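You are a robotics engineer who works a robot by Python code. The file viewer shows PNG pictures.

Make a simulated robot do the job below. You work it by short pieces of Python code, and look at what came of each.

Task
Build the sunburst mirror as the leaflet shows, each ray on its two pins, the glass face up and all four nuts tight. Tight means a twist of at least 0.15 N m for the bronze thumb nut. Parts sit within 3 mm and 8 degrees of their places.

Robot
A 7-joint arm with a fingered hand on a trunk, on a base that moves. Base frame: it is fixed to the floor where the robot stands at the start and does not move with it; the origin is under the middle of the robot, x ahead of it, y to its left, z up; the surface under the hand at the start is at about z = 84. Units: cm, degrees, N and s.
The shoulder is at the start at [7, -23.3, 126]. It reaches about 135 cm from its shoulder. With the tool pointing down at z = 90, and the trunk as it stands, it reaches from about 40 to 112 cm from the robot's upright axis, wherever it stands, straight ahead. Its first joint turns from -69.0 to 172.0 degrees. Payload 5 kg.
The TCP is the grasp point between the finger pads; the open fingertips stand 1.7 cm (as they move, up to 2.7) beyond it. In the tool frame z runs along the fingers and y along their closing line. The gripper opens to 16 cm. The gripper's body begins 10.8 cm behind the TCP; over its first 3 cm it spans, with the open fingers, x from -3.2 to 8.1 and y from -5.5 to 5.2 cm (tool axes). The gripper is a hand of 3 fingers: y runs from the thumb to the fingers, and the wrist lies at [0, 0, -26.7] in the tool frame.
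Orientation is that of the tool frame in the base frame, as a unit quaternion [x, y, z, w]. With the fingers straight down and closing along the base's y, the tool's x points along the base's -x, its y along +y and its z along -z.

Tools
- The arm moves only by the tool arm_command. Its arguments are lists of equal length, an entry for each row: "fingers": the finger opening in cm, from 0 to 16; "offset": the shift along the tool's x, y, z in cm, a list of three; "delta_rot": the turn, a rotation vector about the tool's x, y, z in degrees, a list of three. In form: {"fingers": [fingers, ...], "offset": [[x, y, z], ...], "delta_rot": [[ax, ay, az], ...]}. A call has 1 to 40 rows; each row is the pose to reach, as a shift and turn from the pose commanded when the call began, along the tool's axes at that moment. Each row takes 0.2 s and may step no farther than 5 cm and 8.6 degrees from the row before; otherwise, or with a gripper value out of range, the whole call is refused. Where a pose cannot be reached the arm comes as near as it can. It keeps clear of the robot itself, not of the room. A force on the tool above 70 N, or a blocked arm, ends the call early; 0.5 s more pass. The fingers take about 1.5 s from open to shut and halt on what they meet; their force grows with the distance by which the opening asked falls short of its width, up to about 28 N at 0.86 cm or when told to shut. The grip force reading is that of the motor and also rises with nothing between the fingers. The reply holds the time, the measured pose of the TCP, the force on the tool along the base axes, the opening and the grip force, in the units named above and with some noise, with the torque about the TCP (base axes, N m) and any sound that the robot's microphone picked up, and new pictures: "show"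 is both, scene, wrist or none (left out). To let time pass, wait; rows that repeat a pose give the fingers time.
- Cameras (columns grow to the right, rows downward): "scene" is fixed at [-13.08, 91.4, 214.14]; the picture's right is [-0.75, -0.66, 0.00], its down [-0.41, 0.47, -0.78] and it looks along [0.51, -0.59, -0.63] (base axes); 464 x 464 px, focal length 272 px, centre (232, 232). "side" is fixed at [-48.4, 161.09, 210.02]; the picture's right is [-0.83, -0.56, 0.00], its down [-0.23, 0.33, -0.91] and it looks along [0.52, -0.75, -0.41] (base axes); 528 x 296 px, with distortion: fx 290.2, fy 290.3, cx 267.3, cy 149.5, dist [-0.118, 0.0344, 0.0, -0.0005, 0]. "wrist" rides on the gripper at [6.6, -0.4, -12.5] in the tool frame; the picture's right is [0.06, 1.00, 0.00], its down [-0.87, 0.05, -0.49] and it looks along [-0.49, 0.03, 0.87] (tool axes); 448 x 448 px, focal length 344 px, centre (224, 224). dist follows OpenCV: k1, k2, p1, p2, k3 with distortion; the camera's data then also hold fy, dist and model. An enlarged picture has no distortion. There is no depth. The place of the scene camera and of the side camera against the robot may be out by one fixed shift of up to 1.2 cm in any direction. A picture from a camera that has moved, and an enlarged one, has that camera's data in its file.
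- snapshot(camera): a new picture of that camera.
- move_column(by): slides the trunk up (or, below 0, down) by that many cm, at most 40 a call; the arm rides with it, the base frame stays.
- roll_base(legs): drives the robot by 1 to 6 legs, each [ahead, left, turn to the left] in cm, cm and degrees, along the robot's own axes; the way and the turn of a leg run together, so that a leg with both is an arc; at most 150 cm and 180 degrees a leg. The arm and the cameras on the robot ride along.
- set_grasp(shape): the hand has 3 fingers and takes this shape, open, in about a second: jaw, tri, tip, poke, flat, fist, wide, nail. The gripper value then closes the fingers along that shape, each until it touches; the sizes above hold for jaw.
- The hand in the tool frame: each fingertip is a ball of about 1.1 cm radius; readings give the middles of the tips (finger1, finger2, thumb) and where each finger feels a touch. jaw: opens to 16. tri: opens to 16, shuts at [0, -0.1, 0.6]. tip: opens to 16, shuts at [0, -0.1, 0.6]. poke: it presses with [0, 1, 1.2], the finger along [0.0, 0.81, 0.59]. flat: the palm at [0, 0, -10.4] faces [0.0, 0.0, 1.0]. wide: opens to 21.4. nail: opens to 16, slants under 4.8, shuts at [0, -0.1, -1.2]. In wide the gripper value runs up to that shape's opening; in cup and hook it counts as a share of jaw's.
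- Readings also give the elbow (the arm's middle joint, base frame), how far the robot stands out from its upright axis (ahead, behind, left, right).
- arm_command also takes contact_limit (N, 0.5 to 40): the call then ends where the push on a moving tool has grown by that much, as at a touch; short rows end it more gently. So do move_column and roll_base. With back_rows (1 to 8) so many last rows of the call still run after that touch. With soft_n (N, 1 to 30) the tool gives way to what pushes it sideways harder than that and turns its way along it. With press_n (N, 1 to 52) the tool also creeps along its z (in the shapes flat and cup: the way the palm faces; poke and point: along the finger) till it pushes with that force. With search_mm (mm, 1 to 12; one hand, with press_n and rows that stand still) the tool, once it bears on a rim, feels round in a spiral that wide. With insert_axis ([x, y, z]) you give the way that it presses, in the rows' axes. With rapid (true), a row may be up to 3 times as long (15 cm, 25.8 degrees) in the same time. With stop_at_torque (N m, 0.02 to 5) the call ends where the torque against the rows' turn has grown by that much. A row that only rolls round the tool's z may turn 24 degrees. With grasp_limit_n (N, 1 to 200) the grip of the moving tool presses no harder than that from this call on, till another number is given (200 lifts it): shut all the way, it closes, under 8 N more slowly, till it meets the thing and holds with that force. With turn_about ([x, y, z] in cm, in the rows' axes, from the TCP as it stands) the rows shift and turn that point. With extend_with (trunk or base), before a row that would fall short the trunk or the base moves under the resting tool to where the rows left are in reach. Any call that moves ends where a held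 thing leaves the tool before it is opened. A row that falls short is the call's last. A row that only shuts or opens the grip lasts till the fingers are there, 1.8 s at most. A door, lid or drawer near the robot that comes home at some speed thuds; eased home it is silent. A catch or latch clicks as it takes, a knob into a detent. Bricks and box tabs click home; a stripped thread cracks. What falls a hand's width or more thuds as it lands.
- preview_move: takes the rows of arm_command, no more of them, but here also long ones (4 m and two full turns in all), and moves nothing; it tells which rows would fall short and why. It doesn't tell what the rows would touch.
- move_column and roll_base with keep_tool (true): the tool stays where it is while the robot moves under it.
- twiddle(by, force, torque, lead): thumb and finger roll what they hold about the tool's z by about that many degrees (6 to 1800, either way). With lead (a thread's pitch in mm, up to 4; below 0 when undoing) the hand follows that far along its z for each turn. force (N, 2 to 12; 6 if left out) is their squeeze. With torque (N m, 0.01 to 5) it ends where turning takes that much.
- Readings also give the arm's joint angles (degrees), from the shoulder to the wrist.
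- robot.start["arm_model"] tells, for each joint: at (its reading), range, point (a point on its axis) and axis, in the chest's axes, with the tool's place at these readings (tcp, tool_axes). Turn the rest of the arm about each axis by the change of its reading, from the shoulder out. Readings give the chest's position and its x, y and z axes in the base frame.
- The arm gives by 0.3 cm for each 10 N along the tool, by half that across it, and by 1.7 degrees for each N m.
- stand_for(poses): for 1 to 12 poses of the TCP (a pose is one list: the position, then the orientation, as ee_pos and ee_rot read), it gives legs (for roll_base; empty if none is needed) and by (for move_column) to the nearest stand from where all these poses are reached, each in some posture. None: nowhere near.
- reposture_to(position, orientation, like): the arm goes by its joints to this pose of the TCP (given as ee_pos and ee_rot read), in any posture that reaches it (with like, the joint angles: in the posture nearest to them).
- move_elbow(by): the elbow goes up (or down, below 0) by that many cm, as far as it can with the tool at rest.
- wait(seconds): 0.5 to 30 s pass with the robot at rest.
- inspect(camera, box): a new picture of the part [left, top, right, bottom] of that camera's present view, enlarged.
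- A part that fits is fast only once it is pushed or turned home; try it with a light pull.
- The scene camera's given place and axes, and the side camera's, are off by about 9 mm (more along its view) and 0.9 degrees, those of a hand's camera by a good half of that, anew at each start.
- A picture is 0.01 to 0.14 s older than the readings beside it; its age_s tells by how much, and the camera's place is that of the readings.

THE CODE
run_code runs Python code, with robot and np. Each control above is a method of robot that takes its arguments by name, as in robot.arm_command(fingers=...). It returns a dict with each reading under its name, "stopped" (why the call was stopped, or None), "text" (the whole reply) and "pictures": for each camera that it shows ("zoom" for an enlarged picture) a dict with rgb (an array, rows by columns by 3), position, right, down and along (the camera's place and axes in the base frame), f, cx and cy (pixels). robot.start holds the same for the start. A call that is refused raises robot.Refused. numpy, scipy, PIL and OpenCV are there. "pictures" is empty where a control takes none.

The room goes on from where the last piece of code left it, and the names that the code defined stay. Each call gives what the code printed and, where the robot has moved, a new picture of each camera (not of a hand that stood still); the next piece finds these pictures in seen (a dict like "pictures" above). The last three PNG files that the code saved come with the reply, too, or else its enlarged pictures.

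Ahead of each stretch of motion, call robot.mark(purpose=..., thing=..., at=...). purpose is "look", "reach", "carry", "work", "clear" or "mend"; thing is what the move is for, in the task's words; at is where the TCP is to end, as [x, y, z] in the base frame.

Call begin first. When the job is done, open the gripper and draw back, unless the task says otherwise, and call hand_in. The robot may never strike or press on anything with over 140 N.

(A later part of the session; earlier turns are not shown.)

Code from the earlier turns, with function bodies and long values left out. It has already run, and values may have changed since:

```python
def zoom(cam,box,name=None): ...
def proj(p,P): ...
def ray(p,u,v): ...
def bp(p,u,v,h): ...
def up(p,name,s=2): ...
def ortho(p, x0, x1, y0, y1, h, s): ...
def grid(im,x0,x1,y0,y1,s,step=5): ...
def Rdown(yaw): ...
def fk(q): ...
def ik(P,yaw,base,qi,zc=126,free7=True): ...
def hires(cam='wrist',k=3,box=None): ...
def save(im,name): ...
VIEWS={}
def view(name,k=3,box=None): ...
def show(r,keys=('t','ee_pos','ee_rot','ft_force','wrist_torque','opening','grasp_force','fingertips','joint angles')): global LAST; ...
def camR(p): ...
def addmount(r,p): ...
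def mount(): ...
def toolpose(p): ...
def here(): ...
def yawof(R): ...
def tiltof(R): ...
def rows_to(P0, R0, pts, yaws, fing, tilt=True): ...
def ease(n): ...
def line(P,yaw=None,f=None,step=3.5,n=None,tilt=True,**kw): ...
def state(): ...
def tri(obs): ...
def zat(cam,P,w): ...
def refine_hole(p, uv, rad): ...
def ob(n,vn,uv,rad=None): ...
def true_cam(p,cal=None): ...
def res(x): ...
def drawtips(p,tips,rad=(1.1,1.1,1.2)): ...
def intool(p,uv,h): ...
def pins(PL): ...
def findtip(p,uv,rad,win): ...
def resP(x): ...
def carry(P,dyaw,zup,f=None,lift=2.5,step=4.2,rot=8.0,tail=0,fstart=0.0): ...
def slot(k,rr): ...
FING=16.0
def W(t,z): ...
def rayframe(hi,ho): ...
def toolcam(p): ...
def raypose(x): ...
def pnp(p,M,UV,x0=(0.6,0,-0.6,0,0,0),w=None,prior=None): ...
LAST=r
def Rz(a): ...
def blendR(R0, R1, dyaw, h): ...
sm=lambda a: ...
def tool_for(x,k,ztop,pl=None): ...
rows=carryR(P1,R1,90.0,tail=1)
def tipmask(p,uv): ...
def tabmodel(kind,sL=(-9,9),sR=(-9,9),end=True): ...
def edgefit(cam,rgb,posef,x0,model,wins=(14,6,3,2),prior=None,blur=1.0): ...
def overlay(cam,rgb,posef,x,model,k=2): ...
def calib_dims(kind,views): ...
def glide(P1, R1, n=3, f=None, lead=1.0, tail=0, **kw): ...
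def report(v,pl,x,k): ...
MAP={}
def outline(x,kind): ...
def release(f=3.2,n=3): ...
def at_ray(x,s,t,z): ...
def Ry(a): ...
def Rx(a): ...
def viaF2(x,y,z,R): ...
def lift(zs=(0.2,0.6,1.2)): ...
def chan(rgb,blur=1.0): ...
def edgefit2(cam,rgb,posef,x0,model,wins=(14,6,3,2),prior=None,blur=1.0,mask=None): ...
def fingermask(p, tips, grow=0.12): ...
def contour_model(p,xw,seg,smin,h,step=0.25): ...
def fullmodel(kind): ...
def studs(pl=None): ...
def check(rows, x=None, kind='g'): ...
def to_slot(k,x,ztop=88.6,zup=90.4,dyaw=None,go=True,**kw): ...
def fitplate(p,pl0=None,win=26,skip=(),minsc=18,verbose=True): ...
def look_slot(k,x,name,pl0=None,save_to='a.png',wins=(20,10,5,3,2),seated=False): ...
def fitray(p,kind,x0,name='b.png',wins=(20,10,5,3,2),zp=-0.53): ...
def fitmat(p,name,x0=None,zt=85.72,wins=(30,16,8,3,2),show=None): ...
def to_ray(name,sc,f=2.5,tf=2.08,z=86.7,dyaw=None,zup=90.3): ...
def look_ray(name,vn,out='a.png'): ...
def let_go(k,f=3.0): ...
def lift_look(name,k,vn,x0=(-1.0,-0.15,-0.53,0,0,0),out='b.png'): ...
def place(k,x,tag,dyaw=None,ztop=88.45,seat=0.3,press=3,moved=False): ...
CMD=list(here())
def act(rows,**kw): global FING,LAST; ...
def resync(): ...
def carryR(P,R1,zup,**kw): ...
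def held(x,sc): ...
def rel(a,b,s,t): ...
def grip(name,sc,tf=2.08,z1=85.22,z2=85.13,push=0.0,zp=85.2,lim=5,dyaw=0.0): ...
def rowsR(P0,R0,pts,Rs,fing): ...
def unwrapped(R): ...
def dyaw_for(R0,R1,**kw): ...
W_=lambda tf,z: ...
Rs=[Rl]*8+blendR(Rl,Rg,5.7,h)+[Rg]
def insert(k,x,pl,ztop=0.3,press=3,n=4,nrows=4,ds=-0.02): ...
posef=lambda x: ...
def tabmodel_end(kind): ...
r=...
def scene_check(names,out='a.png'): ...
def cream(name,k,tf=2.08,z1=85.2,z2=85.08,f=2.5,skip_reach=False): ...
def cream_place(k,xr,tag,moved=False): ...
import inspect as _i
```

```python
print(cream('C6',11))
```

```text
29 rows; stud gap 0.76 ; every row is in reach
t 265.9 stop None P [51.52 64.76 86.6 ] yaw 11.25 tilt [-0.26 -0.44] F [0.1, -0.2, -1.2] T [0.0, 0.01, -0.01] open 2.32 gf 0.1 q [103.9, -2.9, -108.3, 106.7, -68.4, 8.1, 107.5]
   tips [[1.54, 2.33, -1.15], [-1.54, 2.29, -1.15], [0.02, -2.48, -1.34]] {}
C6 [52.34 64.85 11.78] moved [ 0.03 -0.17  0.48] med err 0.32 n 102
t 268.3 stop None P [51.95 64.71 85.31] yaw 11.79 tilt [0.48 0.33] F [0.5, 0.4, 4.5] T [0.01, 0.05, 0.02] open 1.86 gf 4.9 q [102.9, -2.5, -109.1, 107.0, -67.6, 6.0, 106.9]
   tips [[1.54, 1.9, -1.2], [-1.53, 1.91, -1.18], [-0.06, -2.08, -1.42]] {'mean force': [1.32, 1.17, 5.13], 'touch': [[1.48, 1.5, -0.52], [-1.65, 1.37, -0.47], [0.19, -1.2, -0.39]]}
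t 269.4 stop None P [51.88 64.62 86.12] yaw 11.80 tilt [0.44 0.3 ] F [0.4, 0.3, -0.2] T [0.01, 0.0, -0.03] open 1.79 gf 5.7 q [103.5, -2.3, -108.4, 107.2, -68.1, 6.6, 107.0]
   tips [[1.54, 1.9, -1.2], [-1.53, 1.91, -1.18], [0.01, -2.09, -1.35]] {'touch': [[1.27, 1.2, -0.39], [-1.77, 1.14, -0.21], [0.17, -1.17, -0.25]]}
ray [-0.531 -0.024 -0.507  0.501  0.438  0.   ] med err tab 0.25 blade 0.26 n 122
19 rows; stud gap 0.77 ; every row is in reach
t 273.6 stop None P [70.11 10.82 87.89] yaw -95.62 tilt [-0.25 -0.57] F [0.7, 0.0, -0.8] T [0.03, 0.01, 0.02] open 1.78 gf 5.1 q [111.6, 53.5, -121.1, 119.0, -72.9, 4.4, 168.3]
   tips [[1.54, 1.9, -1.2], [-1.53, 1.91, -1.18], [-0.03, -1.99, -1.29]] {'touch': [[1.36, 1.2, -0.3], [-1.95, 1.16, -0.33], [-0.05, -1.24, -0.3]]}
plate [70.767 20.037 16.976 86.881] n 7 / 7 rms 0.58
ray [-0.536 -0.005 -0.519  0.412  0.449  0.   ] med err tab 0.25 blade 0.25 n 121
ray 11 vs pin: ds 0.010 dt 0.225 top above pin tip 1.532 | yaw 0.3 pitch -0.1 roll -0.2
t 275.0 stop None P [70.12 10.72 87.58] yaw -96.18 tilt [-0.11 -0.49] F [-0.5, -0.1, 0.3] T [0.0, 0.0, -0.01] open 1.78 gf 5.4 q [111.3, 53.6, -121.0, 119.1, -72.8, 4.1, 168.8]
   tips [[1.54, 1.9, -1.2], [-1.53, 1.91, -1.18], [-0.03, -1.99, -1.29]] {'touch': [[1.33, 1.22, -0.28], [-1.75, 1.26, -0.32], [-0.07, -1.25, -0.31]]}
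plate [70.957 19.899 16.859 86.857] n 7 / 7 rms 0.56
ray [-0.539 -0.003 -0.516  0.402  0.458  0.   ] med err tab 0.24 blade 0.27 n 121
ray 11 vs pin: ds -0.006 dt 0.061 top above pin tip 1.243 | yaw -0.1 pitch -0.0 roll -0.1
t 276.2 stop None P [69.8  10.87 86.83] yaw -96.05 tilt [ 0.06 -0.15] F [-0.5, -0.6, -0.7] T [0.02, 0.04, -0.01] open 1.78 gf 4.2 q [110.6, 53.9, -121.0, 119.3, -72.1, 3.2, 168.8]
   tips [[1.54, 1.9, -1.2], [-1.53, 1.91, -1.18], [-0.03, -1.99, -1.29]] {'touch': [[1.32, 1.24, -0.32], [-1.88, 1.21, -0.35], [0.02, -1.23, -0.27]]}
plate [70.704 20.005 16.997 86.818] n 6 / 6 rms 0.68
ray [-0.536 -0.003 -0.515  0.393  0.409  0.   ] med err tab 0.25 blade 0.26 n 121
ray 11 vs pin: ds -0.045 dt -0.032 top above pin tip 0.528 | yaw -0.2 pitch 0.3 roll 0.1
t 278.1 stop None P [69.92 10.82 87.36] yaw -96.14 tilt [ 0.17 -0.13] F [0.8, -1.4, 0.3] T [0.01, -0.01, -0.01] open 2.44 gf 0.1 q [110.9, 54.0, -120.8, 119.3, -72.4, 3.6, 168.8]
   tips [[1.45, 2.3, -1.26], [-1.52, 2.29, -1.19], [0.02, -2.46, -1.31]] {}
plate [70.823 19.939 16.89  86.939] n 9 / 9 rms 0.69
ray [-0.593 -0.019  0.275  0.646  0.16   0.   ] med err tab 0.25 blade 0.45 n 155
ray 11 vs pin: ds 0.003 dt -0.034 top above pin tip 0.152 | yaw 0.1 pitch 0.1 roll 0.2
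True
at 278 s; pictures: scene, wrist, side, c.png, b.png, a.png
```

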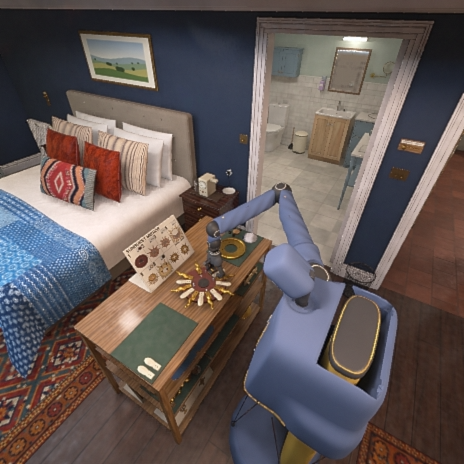

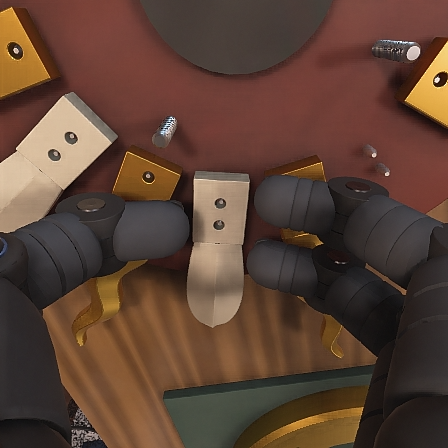

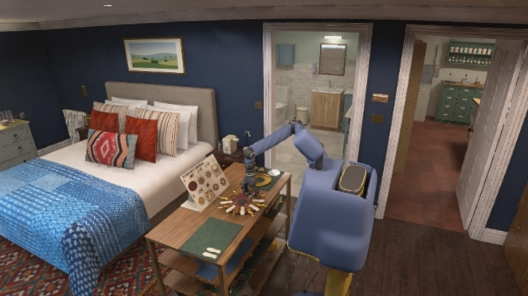

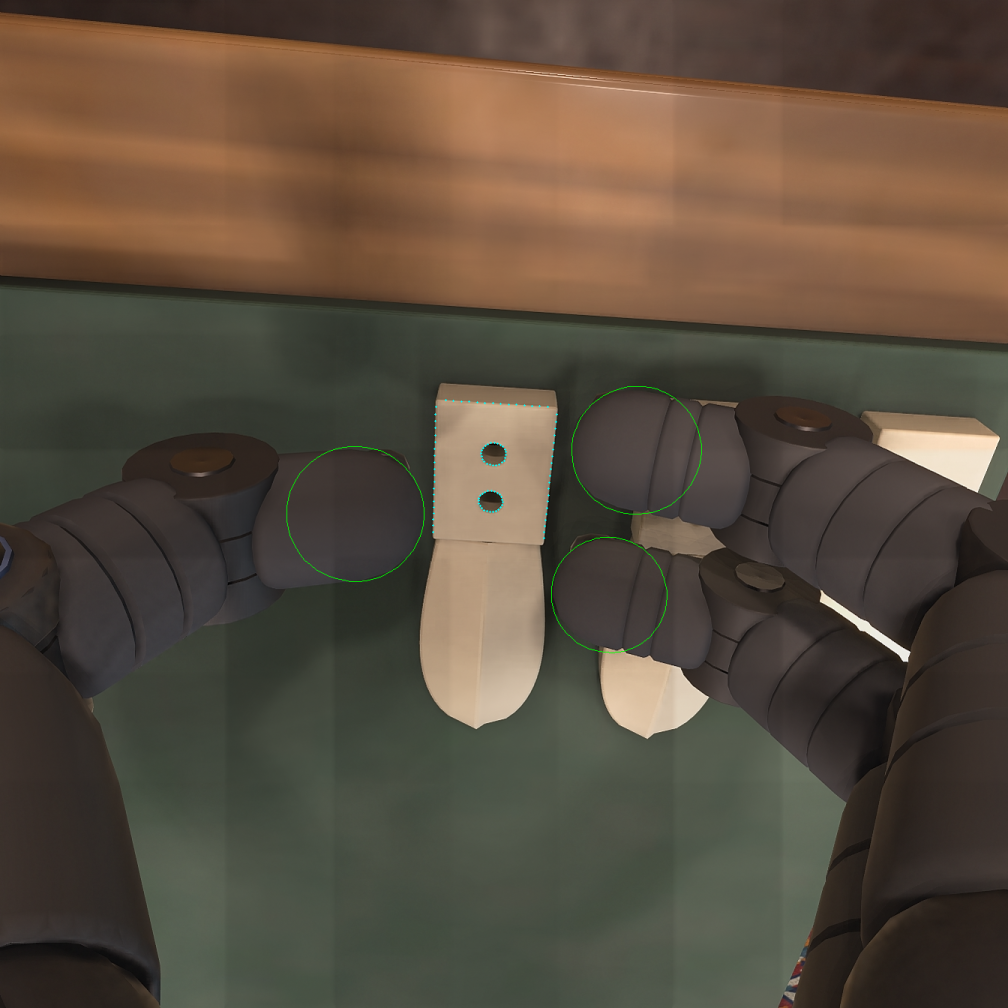

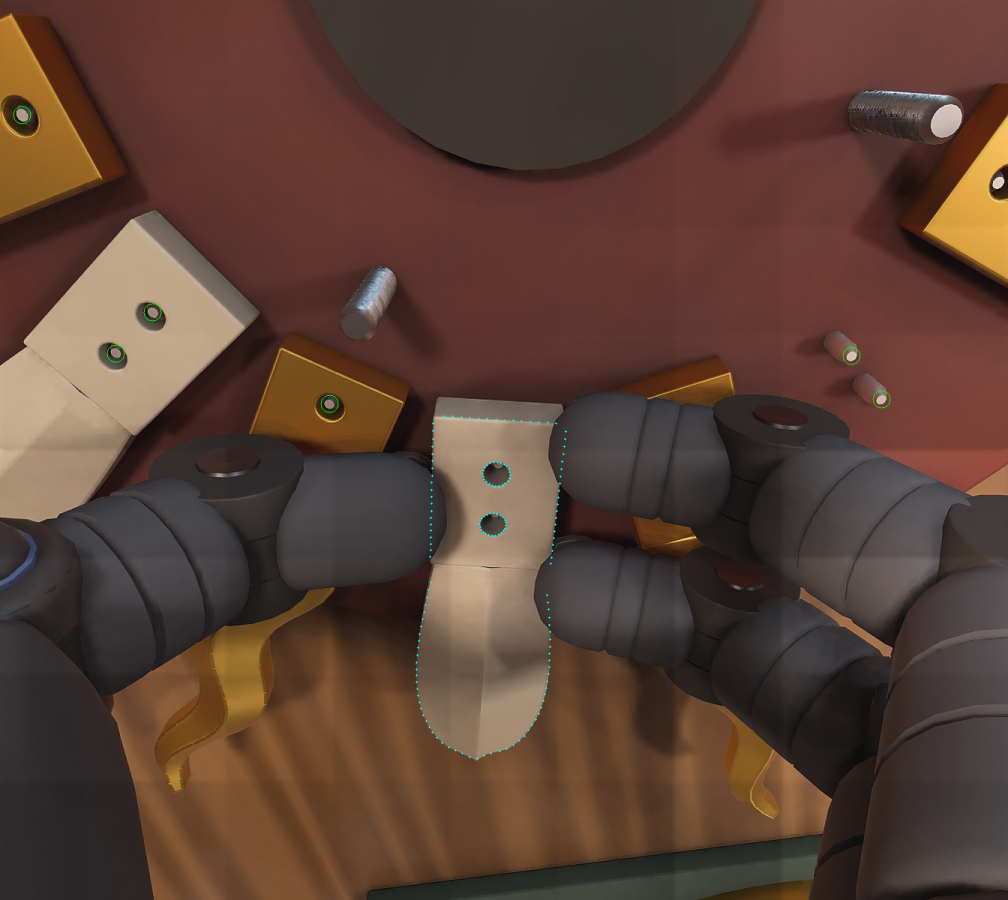

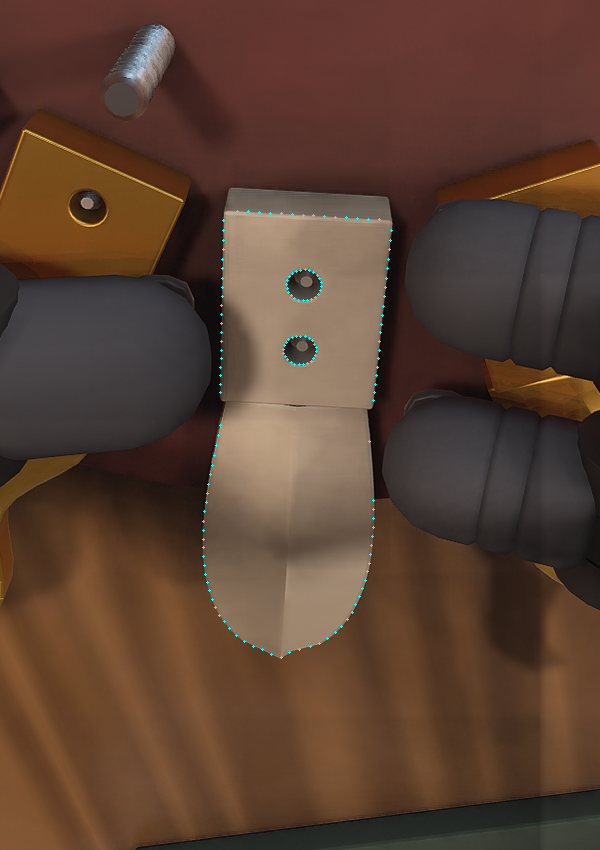

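```python
view('s11',k=3)
print(cream('C7',13))
```

```text
20 rows; stud gap 2.06 ; every row is in reach
t 282.2 stop None P [50.93 69.2  86.61] yaw 11.25 tilt [-0.23 -0.01] F [0.0, 0.4, 0.1] T [-0.01, -0.02, 0.02] open 2.44 gf 0.1 q [106.4, -7.8, -110.4, 102.5, -64.6, 11.2, 108.6]
   tips [[1.45, 2.3, -1.26], [-1.52, 2.29, -1.19], [0.02, -2.46, -1.31]] {}
C7 [51.61 69.21 11.7 ] moved [ 0.17 -0.18  0.4 ] med err 0.31 n 96
t 284.3 stop None P [51.04 68.95 85.28] yaw 11.72 tilt [0.35 0.09] F [-1.3, -1.2, 5.6] T [0.0, 0.01, 0.01] open 1.83 gf 4.6 q [106.1, -8.1, -111.9, 102.7, -63.4, 9.9, 108.4]
   tips [[1.5, 1.84, -1.17], [-1.46, 1.83, -1.18], [0.02, -2.08, -1.35]] {'mean force': [-1.45, -0.91, 5.22], 'touch': [[1.46, 1.85, -0.58], [-1.45, 1.08, -0.5], [0.09, -1.34, -0.41]]}
t 285.8 stop None P [51.2  68.89 86.17] yaw 11.66 tilt [ 0.54 -0.01] F [-0.2, -0.7, -0.5] T [-0.01, -0.04, -0.05] open 1.63 gf 4.7 q [106.7, -7.9, -111.2, 103.0, -63.9, 10.5, 108.5]
   tips [[1.5, 1.84, -1.17], [-1.46, 1.83, -1.18], [0.01, -2.0, -1.32]] {'touch': [[1.28, 1.22, -0.21], [-1.58, 1.25, -0.21], [-0.07, -1.21, -0.2]]}
ray [-0.491 -0.036 -0.467  0.128  0.859  0.   ] med err tab 0.26 blade 0.28 n 119
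20 rows; stud gap 0.91 ; every row is in reach
t 290.7 stop None P [76.97 12.91 87.9 ] yaw -50.48 tilt [ 0.65 -0.82] F [-0.8, 0.3, -0.8] T [0.0, -0.04, 0.0] open 1.61 gf 4.7 q [112.6, 47.3, -124.7, 110.0, -69.0, 7.1, 120.0]
   tips [[1.52, 1.73, -1.16], [-1.52, 1.67, -1.25], [0.01, -2.0, -1.32]] {'touch': [[1.32, 1.24, -0.2], [-1.35, 1.25, -0.25], [0.03, -1.2, -0.23]]}
plate [70.814 20.052 16.919 86.912] n 7 / 7 rms 0.71
ray [-0.535 -0.029 -0.416  0.148  0.742  0.   ] med err tab 0.24 blade 0.26 n 117
ray 13 vs pin: ds 0.197 dt 0.191 top above pin tip 1.416 | yaw 0.3 pitch -0.3 roll -0.0
t 292.2 stop None P [76.66 12.94 87.79] yaw -50.92 tilt [ 0.26 -0.33] F [0.5, 0.5, -0.2] T [-0.03, 0.02, -0.04] open 1.56 gf 5.9 q [112.5, 47.6, -124.5, 110.2, -68.9, 7.4, 120.5]
   tips [[1.53, 1.82, -1.18], [-1.41, 1.94, -1.06], [0.03, -1.98, -1.28]] {'touch': [[1.4, 1.17, -0.19], [-1.43, 1.25, -0.07], [0.0, -1.15, -0.19]]}
plate [70.867 20.    16.969 86.915] n 7 / 7 rms 0.66
ray [-0.508  0.055 -0.426 -0.251  1.022  0.   ] med err tab 0.38 blade 0.85 n 119
ray 13 vs pin: ds -0.122 dt 0.032 top above pin tip 1.303 | yaw -0.6 pitch 0.6 roll -0.0
t 293.4 stop None P [76.57 12.81 86.89] yaw -50.09 tilt [ 0.77 -0.88] F [-0.1, 1.7, 1.7] T [0.0, 0.01, -0.01] open 1.56 gf 5.5 q [111.9, 47.5, -124.8, 110.3, -68.7, 6.3, 119.8]
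   tips [[1.53, 1.82, -1.18], [-1.41, 1.94, -1.06], [0.03, -1.98, -1.28]] {'touch': [[1.38, 1.35, -0.24], [-1.35, 1.23, -0.08], [-0.12, -1.2, -0.16]]}
plate [70.716 19.98  16.919 86.762] n 6 / 6 rms 0.70
ray [-0.552  0.071 -0.343 -0.335  0.994  0.   ] med err tab 0.26 blade 0.73 n 119
ray 13 vs pin: ds 0.051 dt 0.045 top above pin tip 0.480 | yaw 0.2 pitch -0.2 roll 0.0
t 295.3 stop None P [76.53 12.65 87.24] yaw -50.20 tilt [ 0.77 -0.9 ] F [-0.8, -0.3, 0.2] T [0.01, 0.01, -0.03] open 2.52 gf 0.1 q [112.1, 47.6, -124.6, 110.4, -68.9, 6.4, 119.8]
   tips [[1.47, 2.38, -1.05], [-1.51, 2.19, -1.05], [-0.03, -2.43, -1.27]] {}
plate [70.747 19.897 16.81  86.83 ] n 8 / 8 rms 0.76
ray [-0.511  0.093  0.307  0.571  1.178  0.   ] med err tab 0.21 blade 0.49 n 149
ray 13 vs pin: ds 0.025 dt -0.019 top above pin tip 0.114 | yaw 1.1 pitch -0.0 roll 0.0
True
at 295 s; pictures: scene, wrist, side, c.png, b.png, a.png
```

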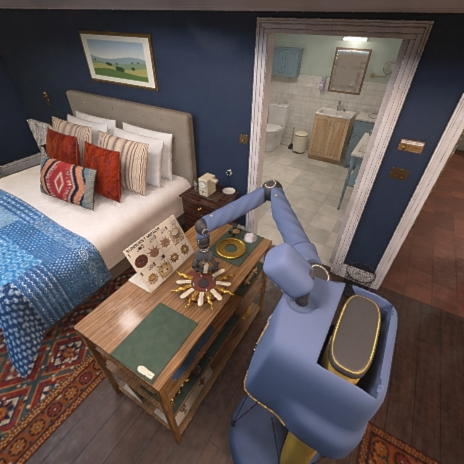

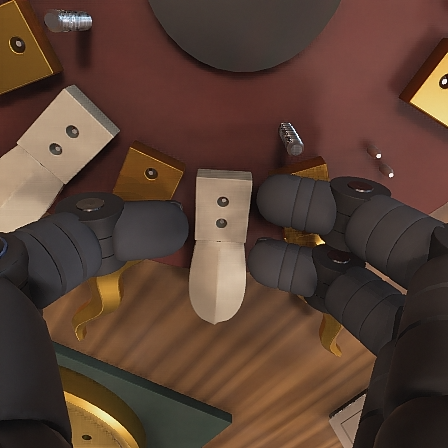

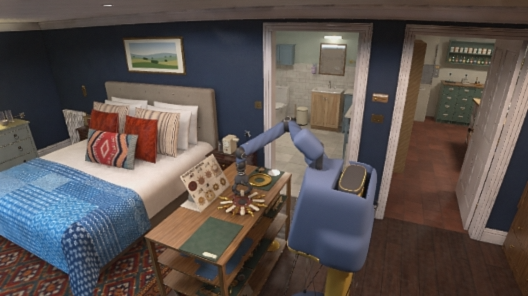

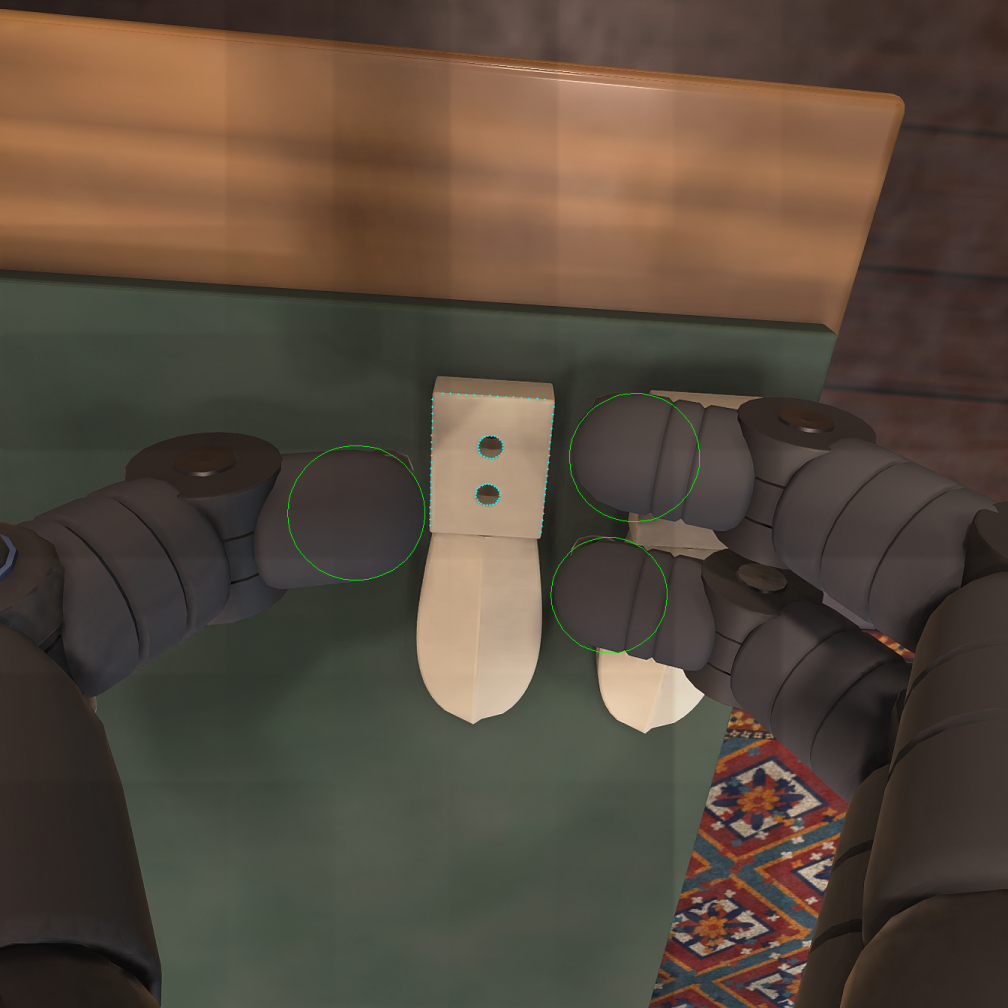

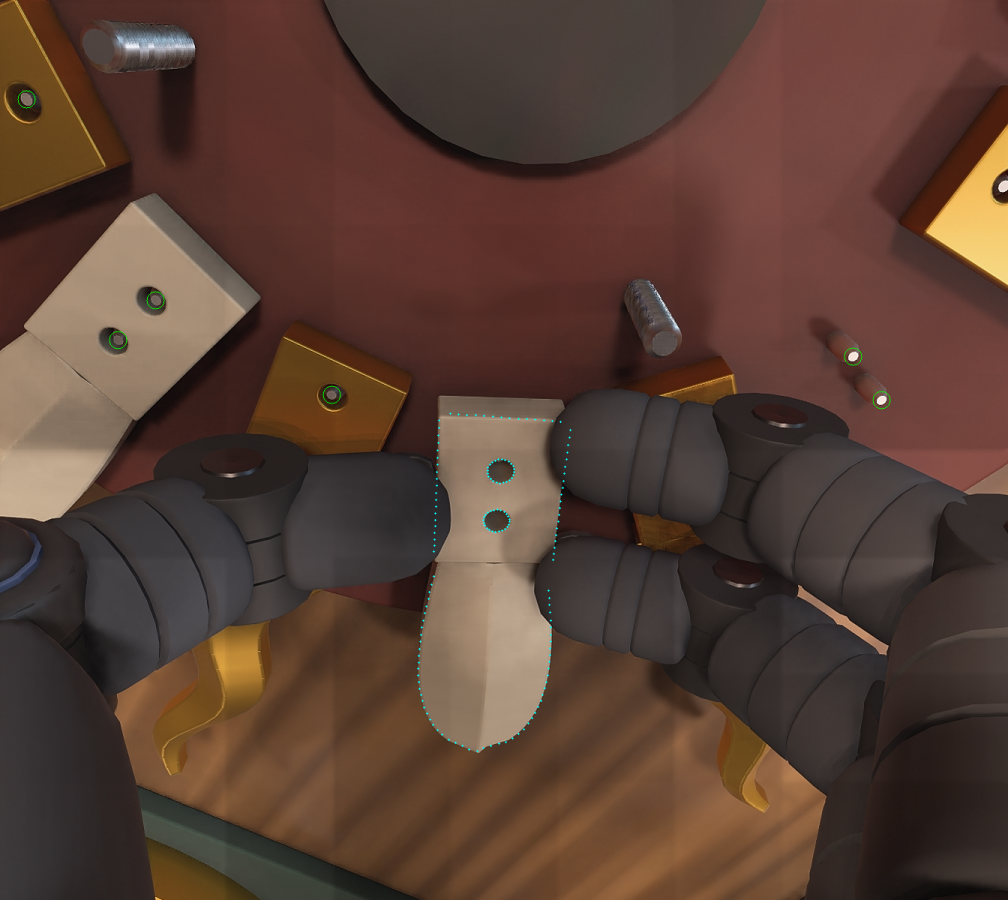

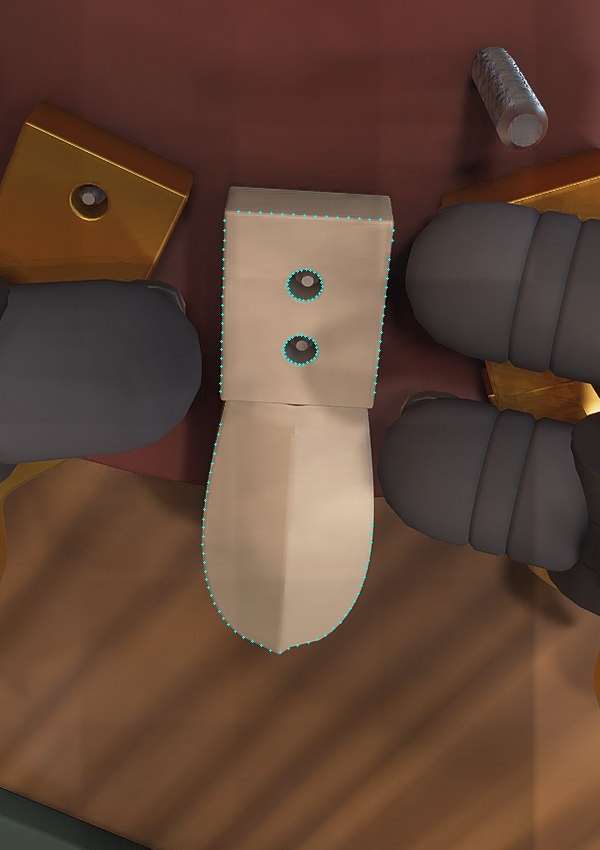

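```python
view('s13',k=3)
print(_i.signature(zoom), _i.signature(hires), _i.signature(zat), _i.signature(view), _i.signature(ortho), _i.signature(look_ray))
_lr=look_ray
PICS={}
def look_ray(*a,**k):
    try:
        PICS['scR']=zoom('scene',[205,215,275,285])
        PICS['scR2']=zoom('scene',[225,220,265,260])
        PICS['sdR']=zoom('side',[240,155,300,200])
        PICS['scP']=zoom('scene',[170,255,240,325])
        PICS['scL']=zoom('scene',[115,205,205,295])
    except Exception as e: print('pic fail',e)
    return _lr(*a,**k)
try:
    print(cream('C8',15,tf=2.2,z1=85.13))
finally:
    look_ray=_lr
print(PICS.keys())
```

```text
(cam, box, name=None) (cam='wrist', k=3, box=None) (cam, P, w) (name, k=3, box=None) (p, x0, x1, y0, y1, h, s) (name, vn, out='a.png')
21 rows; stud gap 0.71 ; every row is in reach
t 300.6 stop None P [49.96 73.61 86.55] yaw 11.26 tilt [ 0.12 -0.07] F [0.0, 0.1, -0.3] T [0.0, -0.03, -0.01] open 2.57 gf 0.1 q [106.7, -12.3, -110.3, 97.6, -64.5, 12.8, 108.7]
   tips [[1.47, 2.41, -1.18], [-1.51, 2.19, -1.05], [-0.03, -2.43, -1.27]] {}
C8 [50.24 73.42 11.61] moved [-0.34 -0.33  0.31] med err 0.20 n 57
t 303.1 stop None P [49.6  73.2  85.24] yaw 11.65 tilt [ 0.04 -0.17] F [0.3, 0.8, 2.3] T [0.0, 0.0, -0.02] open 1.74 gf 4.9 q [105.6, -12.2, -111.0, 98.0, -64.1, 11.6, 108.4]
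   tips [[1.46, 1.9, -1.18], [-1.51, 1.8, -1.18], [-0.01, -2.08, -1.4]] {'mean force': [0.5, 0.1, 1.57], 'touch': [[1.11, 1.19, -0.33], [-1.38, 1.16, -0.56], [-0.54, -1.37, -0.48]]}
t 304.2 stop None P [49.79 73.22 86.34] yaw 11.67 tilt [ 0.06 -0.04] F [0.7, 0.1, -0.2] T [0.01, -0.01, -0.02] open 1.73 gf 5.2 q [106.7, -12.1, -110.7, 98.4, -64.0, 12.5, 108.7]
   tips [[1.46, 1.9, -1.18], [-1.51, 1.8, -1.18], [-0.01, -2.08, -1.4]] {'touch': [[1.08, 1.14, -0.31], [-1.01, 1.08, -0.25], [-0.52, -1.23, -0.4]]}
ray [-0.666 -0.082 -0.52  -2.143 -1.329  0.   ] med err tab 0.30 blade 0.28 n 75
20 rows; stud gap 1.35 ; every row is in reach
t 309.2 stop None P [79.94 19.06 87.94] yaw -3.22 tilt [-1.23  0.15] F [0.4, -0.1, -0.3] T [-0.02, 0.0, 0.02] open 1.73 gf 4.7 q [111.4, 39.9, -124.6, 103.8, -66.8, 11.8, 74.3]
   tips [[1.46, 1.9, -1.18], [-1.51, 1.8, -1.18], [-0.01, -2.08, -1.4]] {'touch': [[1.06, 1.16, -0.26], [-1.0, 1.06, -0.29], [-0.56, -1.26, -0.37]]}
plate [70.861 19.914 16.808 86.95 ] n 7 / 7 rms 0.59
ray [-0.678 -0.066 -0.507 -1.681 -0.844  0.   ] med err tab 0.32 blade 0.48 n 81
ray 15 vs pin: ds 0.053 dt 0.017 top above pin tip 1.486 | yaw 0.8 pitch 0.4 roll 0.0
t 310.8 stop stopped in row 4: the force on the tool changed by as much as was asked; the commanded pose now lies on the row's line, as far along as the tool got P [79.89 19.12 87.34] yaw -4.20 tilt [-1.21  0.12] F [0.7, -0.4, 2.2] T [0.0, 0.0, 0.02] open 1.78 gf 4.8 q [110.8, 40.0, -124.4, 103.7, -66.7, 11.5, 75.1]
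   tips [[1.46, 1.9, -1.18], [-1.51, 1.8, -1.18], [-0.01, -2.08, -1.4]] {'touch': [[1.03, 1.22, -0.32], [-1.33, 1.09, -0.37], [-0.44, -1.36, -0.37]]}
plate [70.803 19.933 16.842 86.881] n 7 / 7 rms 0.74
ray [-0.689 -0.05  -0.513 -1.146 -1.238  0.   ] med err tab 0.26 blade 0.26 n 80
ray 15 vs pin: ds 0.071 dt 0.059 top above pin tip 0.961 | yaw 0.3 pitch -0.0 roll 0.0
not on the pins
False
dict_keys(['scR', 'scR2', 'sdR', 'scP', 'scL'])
at 311 s; pictures: scene, wrist, side, c.png, b.png
```

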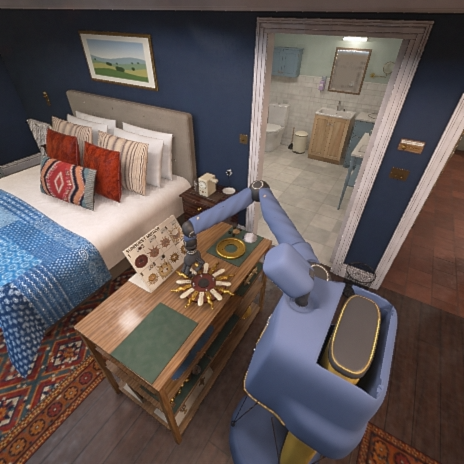

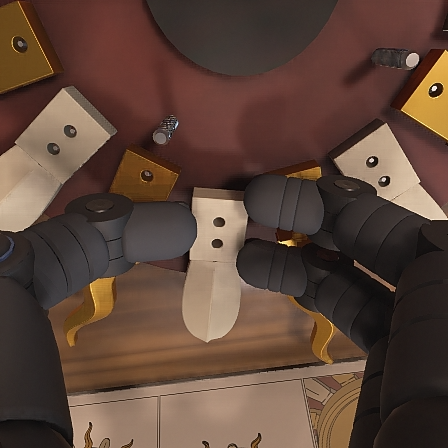

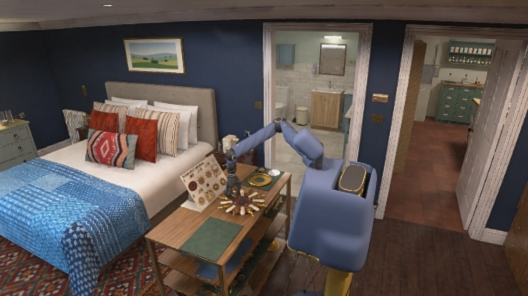

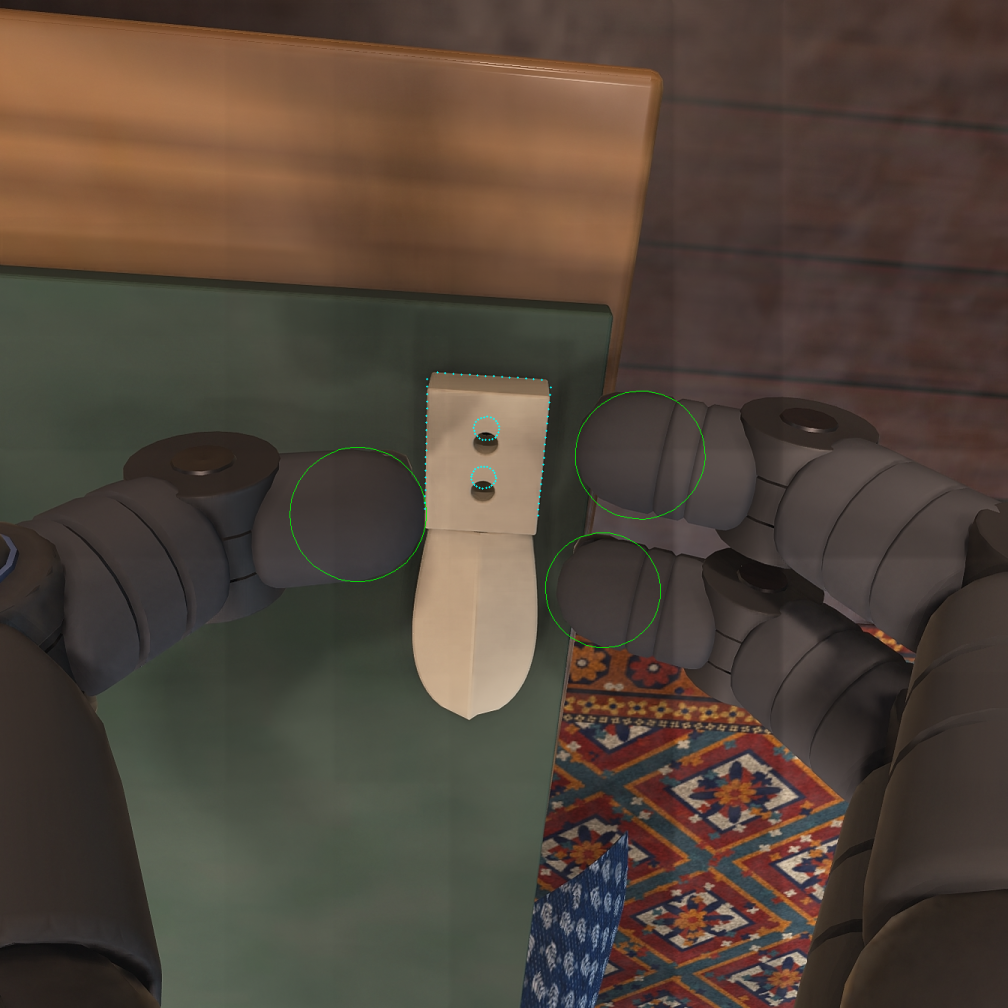

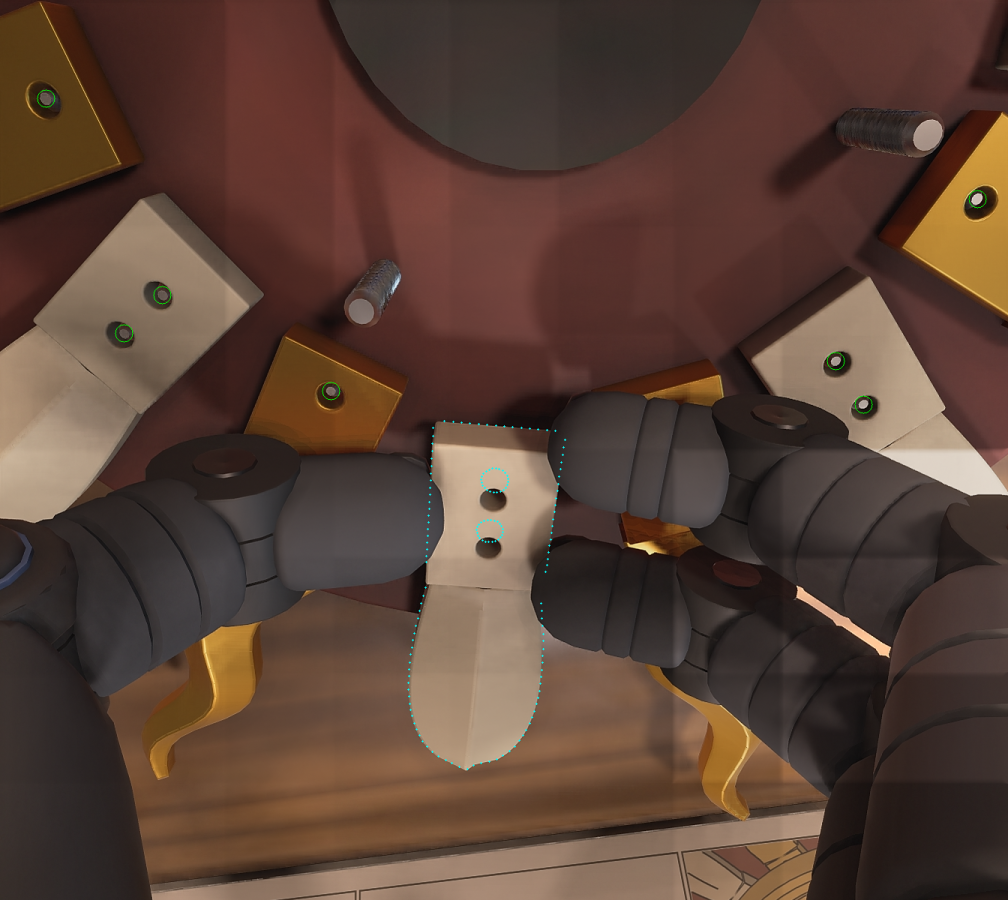

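```python
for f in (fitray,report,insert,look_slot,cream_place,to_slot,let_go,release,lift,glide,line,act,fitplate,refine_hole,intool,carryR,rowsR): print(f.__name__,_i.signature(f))
print([k for k in VIEWS.keys()][-8:])
import dis
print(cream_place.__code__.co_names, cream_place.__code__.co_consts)
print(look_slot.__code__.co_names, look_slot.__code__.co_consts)
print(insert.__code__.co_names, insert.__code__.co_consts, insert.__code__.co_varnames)
```

```text
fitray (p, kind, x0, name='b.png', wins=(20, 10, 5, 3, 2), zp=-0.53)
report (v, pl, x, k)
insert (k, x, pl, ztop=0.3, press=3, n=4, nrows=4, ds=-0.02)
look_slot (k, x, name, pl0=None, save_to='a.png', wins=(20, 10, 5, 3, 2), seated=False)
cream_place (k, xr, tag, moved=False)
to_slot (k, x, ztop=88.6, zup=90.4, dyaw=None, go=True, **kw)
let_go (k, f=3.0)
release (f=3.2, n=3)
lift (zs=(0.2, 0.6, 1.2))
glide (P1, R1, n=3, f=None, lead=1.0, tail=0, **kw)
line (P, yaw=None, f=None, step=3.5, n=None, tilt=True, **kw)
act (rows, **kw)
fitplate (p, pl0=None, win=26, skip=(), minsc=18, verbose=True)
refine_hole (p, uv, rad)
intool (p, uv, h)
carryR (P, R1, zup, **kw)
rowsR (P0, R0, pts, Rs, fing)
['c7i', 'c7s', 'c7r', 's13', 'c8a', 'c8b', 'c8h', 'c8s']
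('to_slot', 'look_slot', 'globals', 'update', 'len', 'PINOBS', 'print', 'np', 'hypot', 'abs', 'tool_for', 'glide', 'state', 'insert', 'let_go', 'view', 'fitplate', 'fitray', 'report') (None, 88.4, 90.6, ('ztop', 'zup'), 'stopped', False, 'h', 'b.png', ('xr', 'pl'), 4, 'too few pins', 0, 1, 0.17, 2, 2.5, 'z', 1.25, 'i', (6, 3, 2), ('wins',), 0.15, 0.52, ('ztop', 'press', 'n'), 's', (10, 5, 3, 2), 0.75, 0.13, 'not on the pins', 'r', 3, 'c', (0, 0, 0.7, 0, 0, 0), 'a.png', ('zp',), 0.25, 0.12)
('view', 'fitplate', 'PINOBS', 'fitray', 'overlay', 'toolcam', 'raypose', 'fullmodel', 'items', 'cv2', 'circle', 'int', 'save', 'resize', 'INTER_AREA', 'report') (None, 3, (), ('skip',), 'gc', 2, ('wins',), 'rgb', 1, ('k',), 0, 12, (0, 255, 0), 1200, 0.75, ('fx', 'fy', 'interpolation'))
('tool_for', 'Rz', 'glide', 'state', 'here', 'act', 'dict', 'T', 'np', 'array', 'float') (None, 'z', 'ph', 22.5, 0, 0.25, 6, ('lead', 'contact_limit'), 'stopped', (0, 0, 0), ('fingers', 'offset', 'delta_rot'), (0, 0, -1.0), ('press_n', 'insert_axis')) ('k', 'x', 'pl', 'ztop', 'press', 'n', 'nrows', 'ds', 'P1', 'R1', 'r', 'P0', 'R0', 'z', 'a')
at 311 s; pictures: none, as the robot has not moved
```

```python
v=VIEWS['c8s']
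x=fitray(v,'c',np.array([-1.05,-0.08,-0.5,-1.0,0.5,0]),name='b.png',wins=(10,5,3,2))
print(x)
pl2,*_=(fitplate(v,None,skip=(15,)),)
print(pl2)
try: print(report(v,pl2,x,15))
except Exception as e: print(e)
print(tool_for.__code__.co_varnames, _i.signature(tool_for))
print(CMD, LAST['ee_pos'], FING)
```

```text
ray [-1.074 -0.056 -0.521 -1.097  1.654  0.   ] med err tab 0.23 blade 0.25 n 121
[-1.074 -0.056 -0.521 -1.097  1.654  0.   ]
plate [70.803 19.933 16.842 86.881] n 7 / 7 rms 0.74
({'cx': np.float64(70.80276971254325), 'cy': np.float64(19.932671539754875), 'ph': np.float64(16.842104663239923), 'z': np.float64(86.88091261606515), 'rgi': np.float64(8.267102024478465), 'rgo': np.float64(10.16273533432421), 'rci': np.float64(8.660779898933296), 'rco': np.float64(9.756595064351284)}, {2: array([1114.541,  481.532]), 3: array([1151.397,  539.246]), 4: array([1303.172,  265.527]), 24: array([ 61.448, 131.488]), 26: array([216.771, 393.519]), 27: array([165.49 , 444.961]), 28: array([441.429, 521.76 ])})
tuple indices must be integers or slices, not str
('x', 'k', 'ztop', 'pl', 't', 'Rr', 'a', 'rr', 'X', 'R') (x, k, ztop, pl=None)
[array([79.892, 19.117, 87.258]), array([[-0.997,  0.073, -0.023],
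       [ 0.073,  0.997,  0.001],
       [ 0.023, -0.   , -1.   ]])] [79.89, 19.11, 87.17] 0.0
at 311 s; pictures: b.png
```

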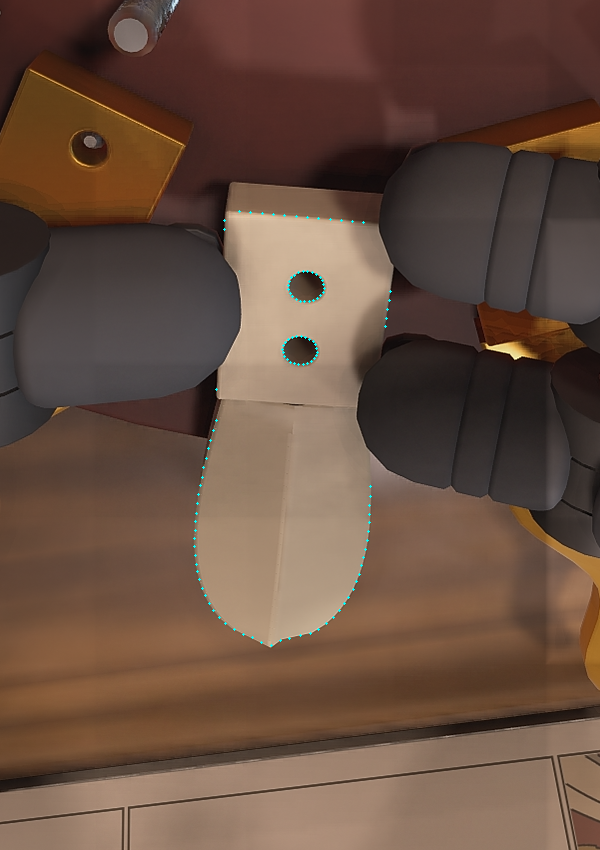

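```python
plc=pl2[0]
print(report(v,plc,x,15))
print(tool_for(x,15,plc['z']+1.25,plc))
P1,R1=tool_for(x,15,plc['z']+1.25,plc)
print(P1, yawof(R1), tiltof(R1), here()[0], toolpose(v)[0])
```

```text
ray 15 vs pin: ds 0.457 dt 0.063 top above pin tip 0.960 | yaw 0.4 pitch 2.9 roll 0.0
(array([0.457, 0.063, 0.96 ]), array([0.361, 2.868, 0.006]))
(array([79.461, 19.111, 87.58 ]), array([[-0.996,  0.08 ,  0.029],
       [ 0.079,  0.997, -0.003],
       [-0.029, -0.001, -1.   ]]))
[79.461 19.111 87.58 ] -4.5601285618291785 [ 1.645 -0.163] [79.895 19.124 87.344] [79.895 19.124 87.344]
at 311 s; pictures: none, as the robot has not moved
```

```python
robot.mark(purpose='mend',thing='cream ray',at=[float(a) for a in P1])
P0,R0=here()
pts=[P0+[0,0,0.22],(P0+P1)/2+[0,0,0.17],P1]
Rs=[R0,blendR(R0,R1,0.5),R1]
rows=rowsR(P0,R0,pts,Rs,[0.0]*3)
print(rows)
r=act(rows); state(r)
res=look_slot(15,x,'c8i2',save_to='b.png',wins=(6,3,2))
print(res if not isinstance(res,tuple) else [type(a) for a in res])
```

```text
Traceback (most recent call last):
  File "code81", line 4, in <module>
    Rs=[R0,blendR(R0,R1,0.5),R1]
           ~~~~~~^^^^^^^^^^^
TypeError: blendR() missing 1 required positional argument: 'h'
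at 311 s; pictures: none, as the robot has not moved
```

```python
from scipy.spatial.transform import Rotation as Rot, Slerp
print(type(R0),type(R1))
def slerpM(Ra,Rb,t):
    Ra=Ra if isinstance(Ra,np.ndarray) else Ra.as_matrix(); Rb=Rb if isinstance(Rb,np.ndarray) else Rb.as_matrix()
    rv=Rot.from_matrix(Ra.T@Rb).as_rotvec()
    return Ra@Rot.from_rotvec(rv*t).as_matrix()
Rs=[R0,slerpM(R0,R1,0.5),R1]
rows=rowsR(P0,R0,pts,Rs,[0.0]*3)
print(rows)
```

```text
<class 'numpy.ndarray'> <class 'numpy.ndarray'>
{'fingers': [0.0, 0.0, 0.0], 'offset': [[0.005, 0.0, -0.22], [0.222, -0.022, -0.283], [0.437, -0.045, -0.227]], 'delta_rot': [[0.0, 0.0, 0.0], [0.031, -1.434, 0.18], [0.062, -2.867, 0.361]]}
at 311 s; pictures: none, as the robot has not moved
```

```python
r=act(rows); state(r)
res=look_slot(15,x,'c8i2',save_to='b.png',wins=(6,3,2))
print([type(a) for a in res])
```

```text
Traceback (most recent call last):
  File "code83", line 1, in <module>
    r=act(rows); state(r)
                 ~~~~~^^^
TypeError: state() takes 0 positional arguments but 1 was given
at 312 s; pictures: scene, wrist, side
```

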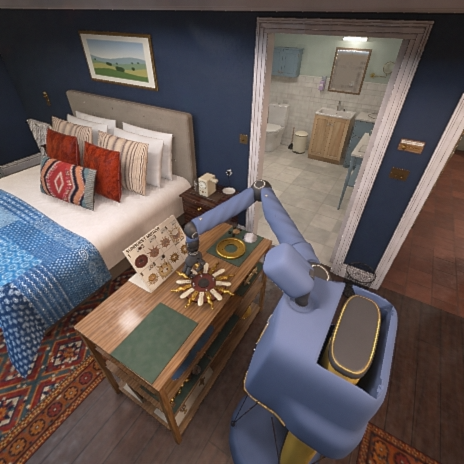

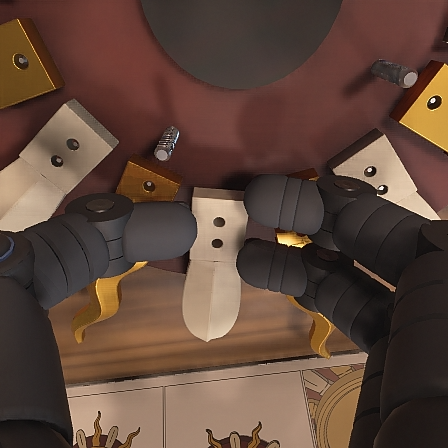

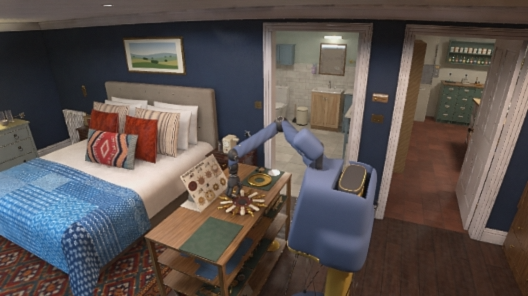

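```python
state()
res=look_slot(15,x,'c8i2',save_to='b.png',wins=(6,3,2))
print([type(a) for a in res]); print(res[1:] if isinstance(res[0],dict) and 'rgb' in res[0] else res)
```

```text
t 311.6 stop None P [79.39 19.19 87.45] yaw -4.60 tilt [1.91 0.02] F [-1.1, -1.0, -0.7] T [0.01, -0.03, -0.02] open 1.76 gf 5.3 q [111.2, 41.0, -124.2, 106.7, -66.1, 7.4, 77.5]
   tips [[1.46, 1.9, -1.18], [-1.51, 1.8, -1.18], [-0.01, -2.08, -1.4]] {'touch': [[1.04, 1.18, -0.33], [-1.3, 1.11, -0.27], [-0.41, -1.28, -0.37]]}
plate [70.797 20.026 16.867 86.853] n 7 / 7 rms 0.72
ray [-1.076 -0.051 -0.51  -1.053  1.868  0.   ] med err tab 0.22 blade 0.26 n 123
ray 15 vs pin: ds -0.063 dt -0.025 top above pin tip 1.140 | yaw -0.0 pitch -0.0 roll 0.2
[<class 'dict'>, <class 'numpy.ndarray'>, <class 'numpy.ndarray'>, <class 'numpy.ndarray'>]
({'cx': np.float64(70.79707006369713), 'cy': np.float64(20.02646919562293), 'ph': np.float64(16.867056172474076), 'z': np.float64(86.85337449178796), 'rgi': np.float64(8.267102024478465), 'rgo': np.float64(10.16273533432421), 'rci': np.float64(8.660779898933296), 'rco': np.float64(9.756595064351284)}, array([-1.076, -0.051, -0.51 , -1.053,  1.868,  0.   ]), array([-0.063, -0.025,  1.14 ]), array([-0.013, -0.035,  0.212]))
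at 312 s; pictures: b.png
```

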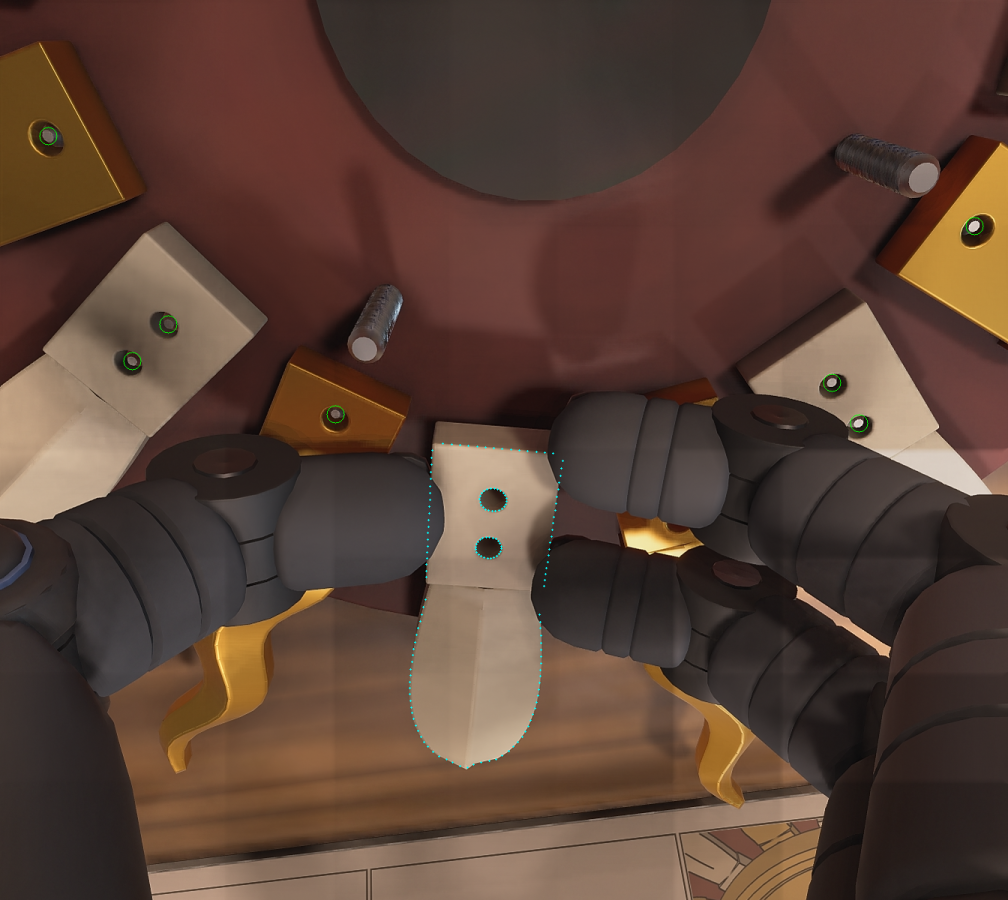

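```python
plc,x=res[0],res[1]
robot.mark(purpose='carry',thing='cream ray',at=[79.45,19.2,86.9])
r=insert(15,x,plc,ztop=0.52,press=0,n=3)
res=look_slot(15,x,'c8s2',save_to='b.png',wins=(10,5,3,2))
```

```text
t 312.5 stop None P [79.38 19.08 87.03] yaw -4.56 tilt [ 1.94 -0.01] F [-0.8, -1.1, 0.8] T [0.01, 0.01, 0.01] open 1.76 gf 4.5 q [110.7, 40.9, -124.2, 106.5, -65.9, 7.1, 77.4]
   tips [[1.46, 1.9, -1.18], [-1.51, 1.8, -1.18], [-0.01, -2.08, -1.4]] {'touch': [[1.04, 1.21, -0.26], [-1.35, 1.11, -0.31], [-0.41, -1.26, -0.5]]}
plate [70.738 19.902 16.858 86.996] n 6 / 6 rms 0.95
ray [-1.074 -0.051 -0.515 -1.052  1.897  0.   ] med err tab 0.21 blade 0.26 n 123
ray 15 vs pin: ds -0.023 dt 0.003 top above pin tip 0.584 | yaw 0.0 pitch -0.0 roll 0.2
at 313 s; pictures: scene, wrist, side, b.png
```

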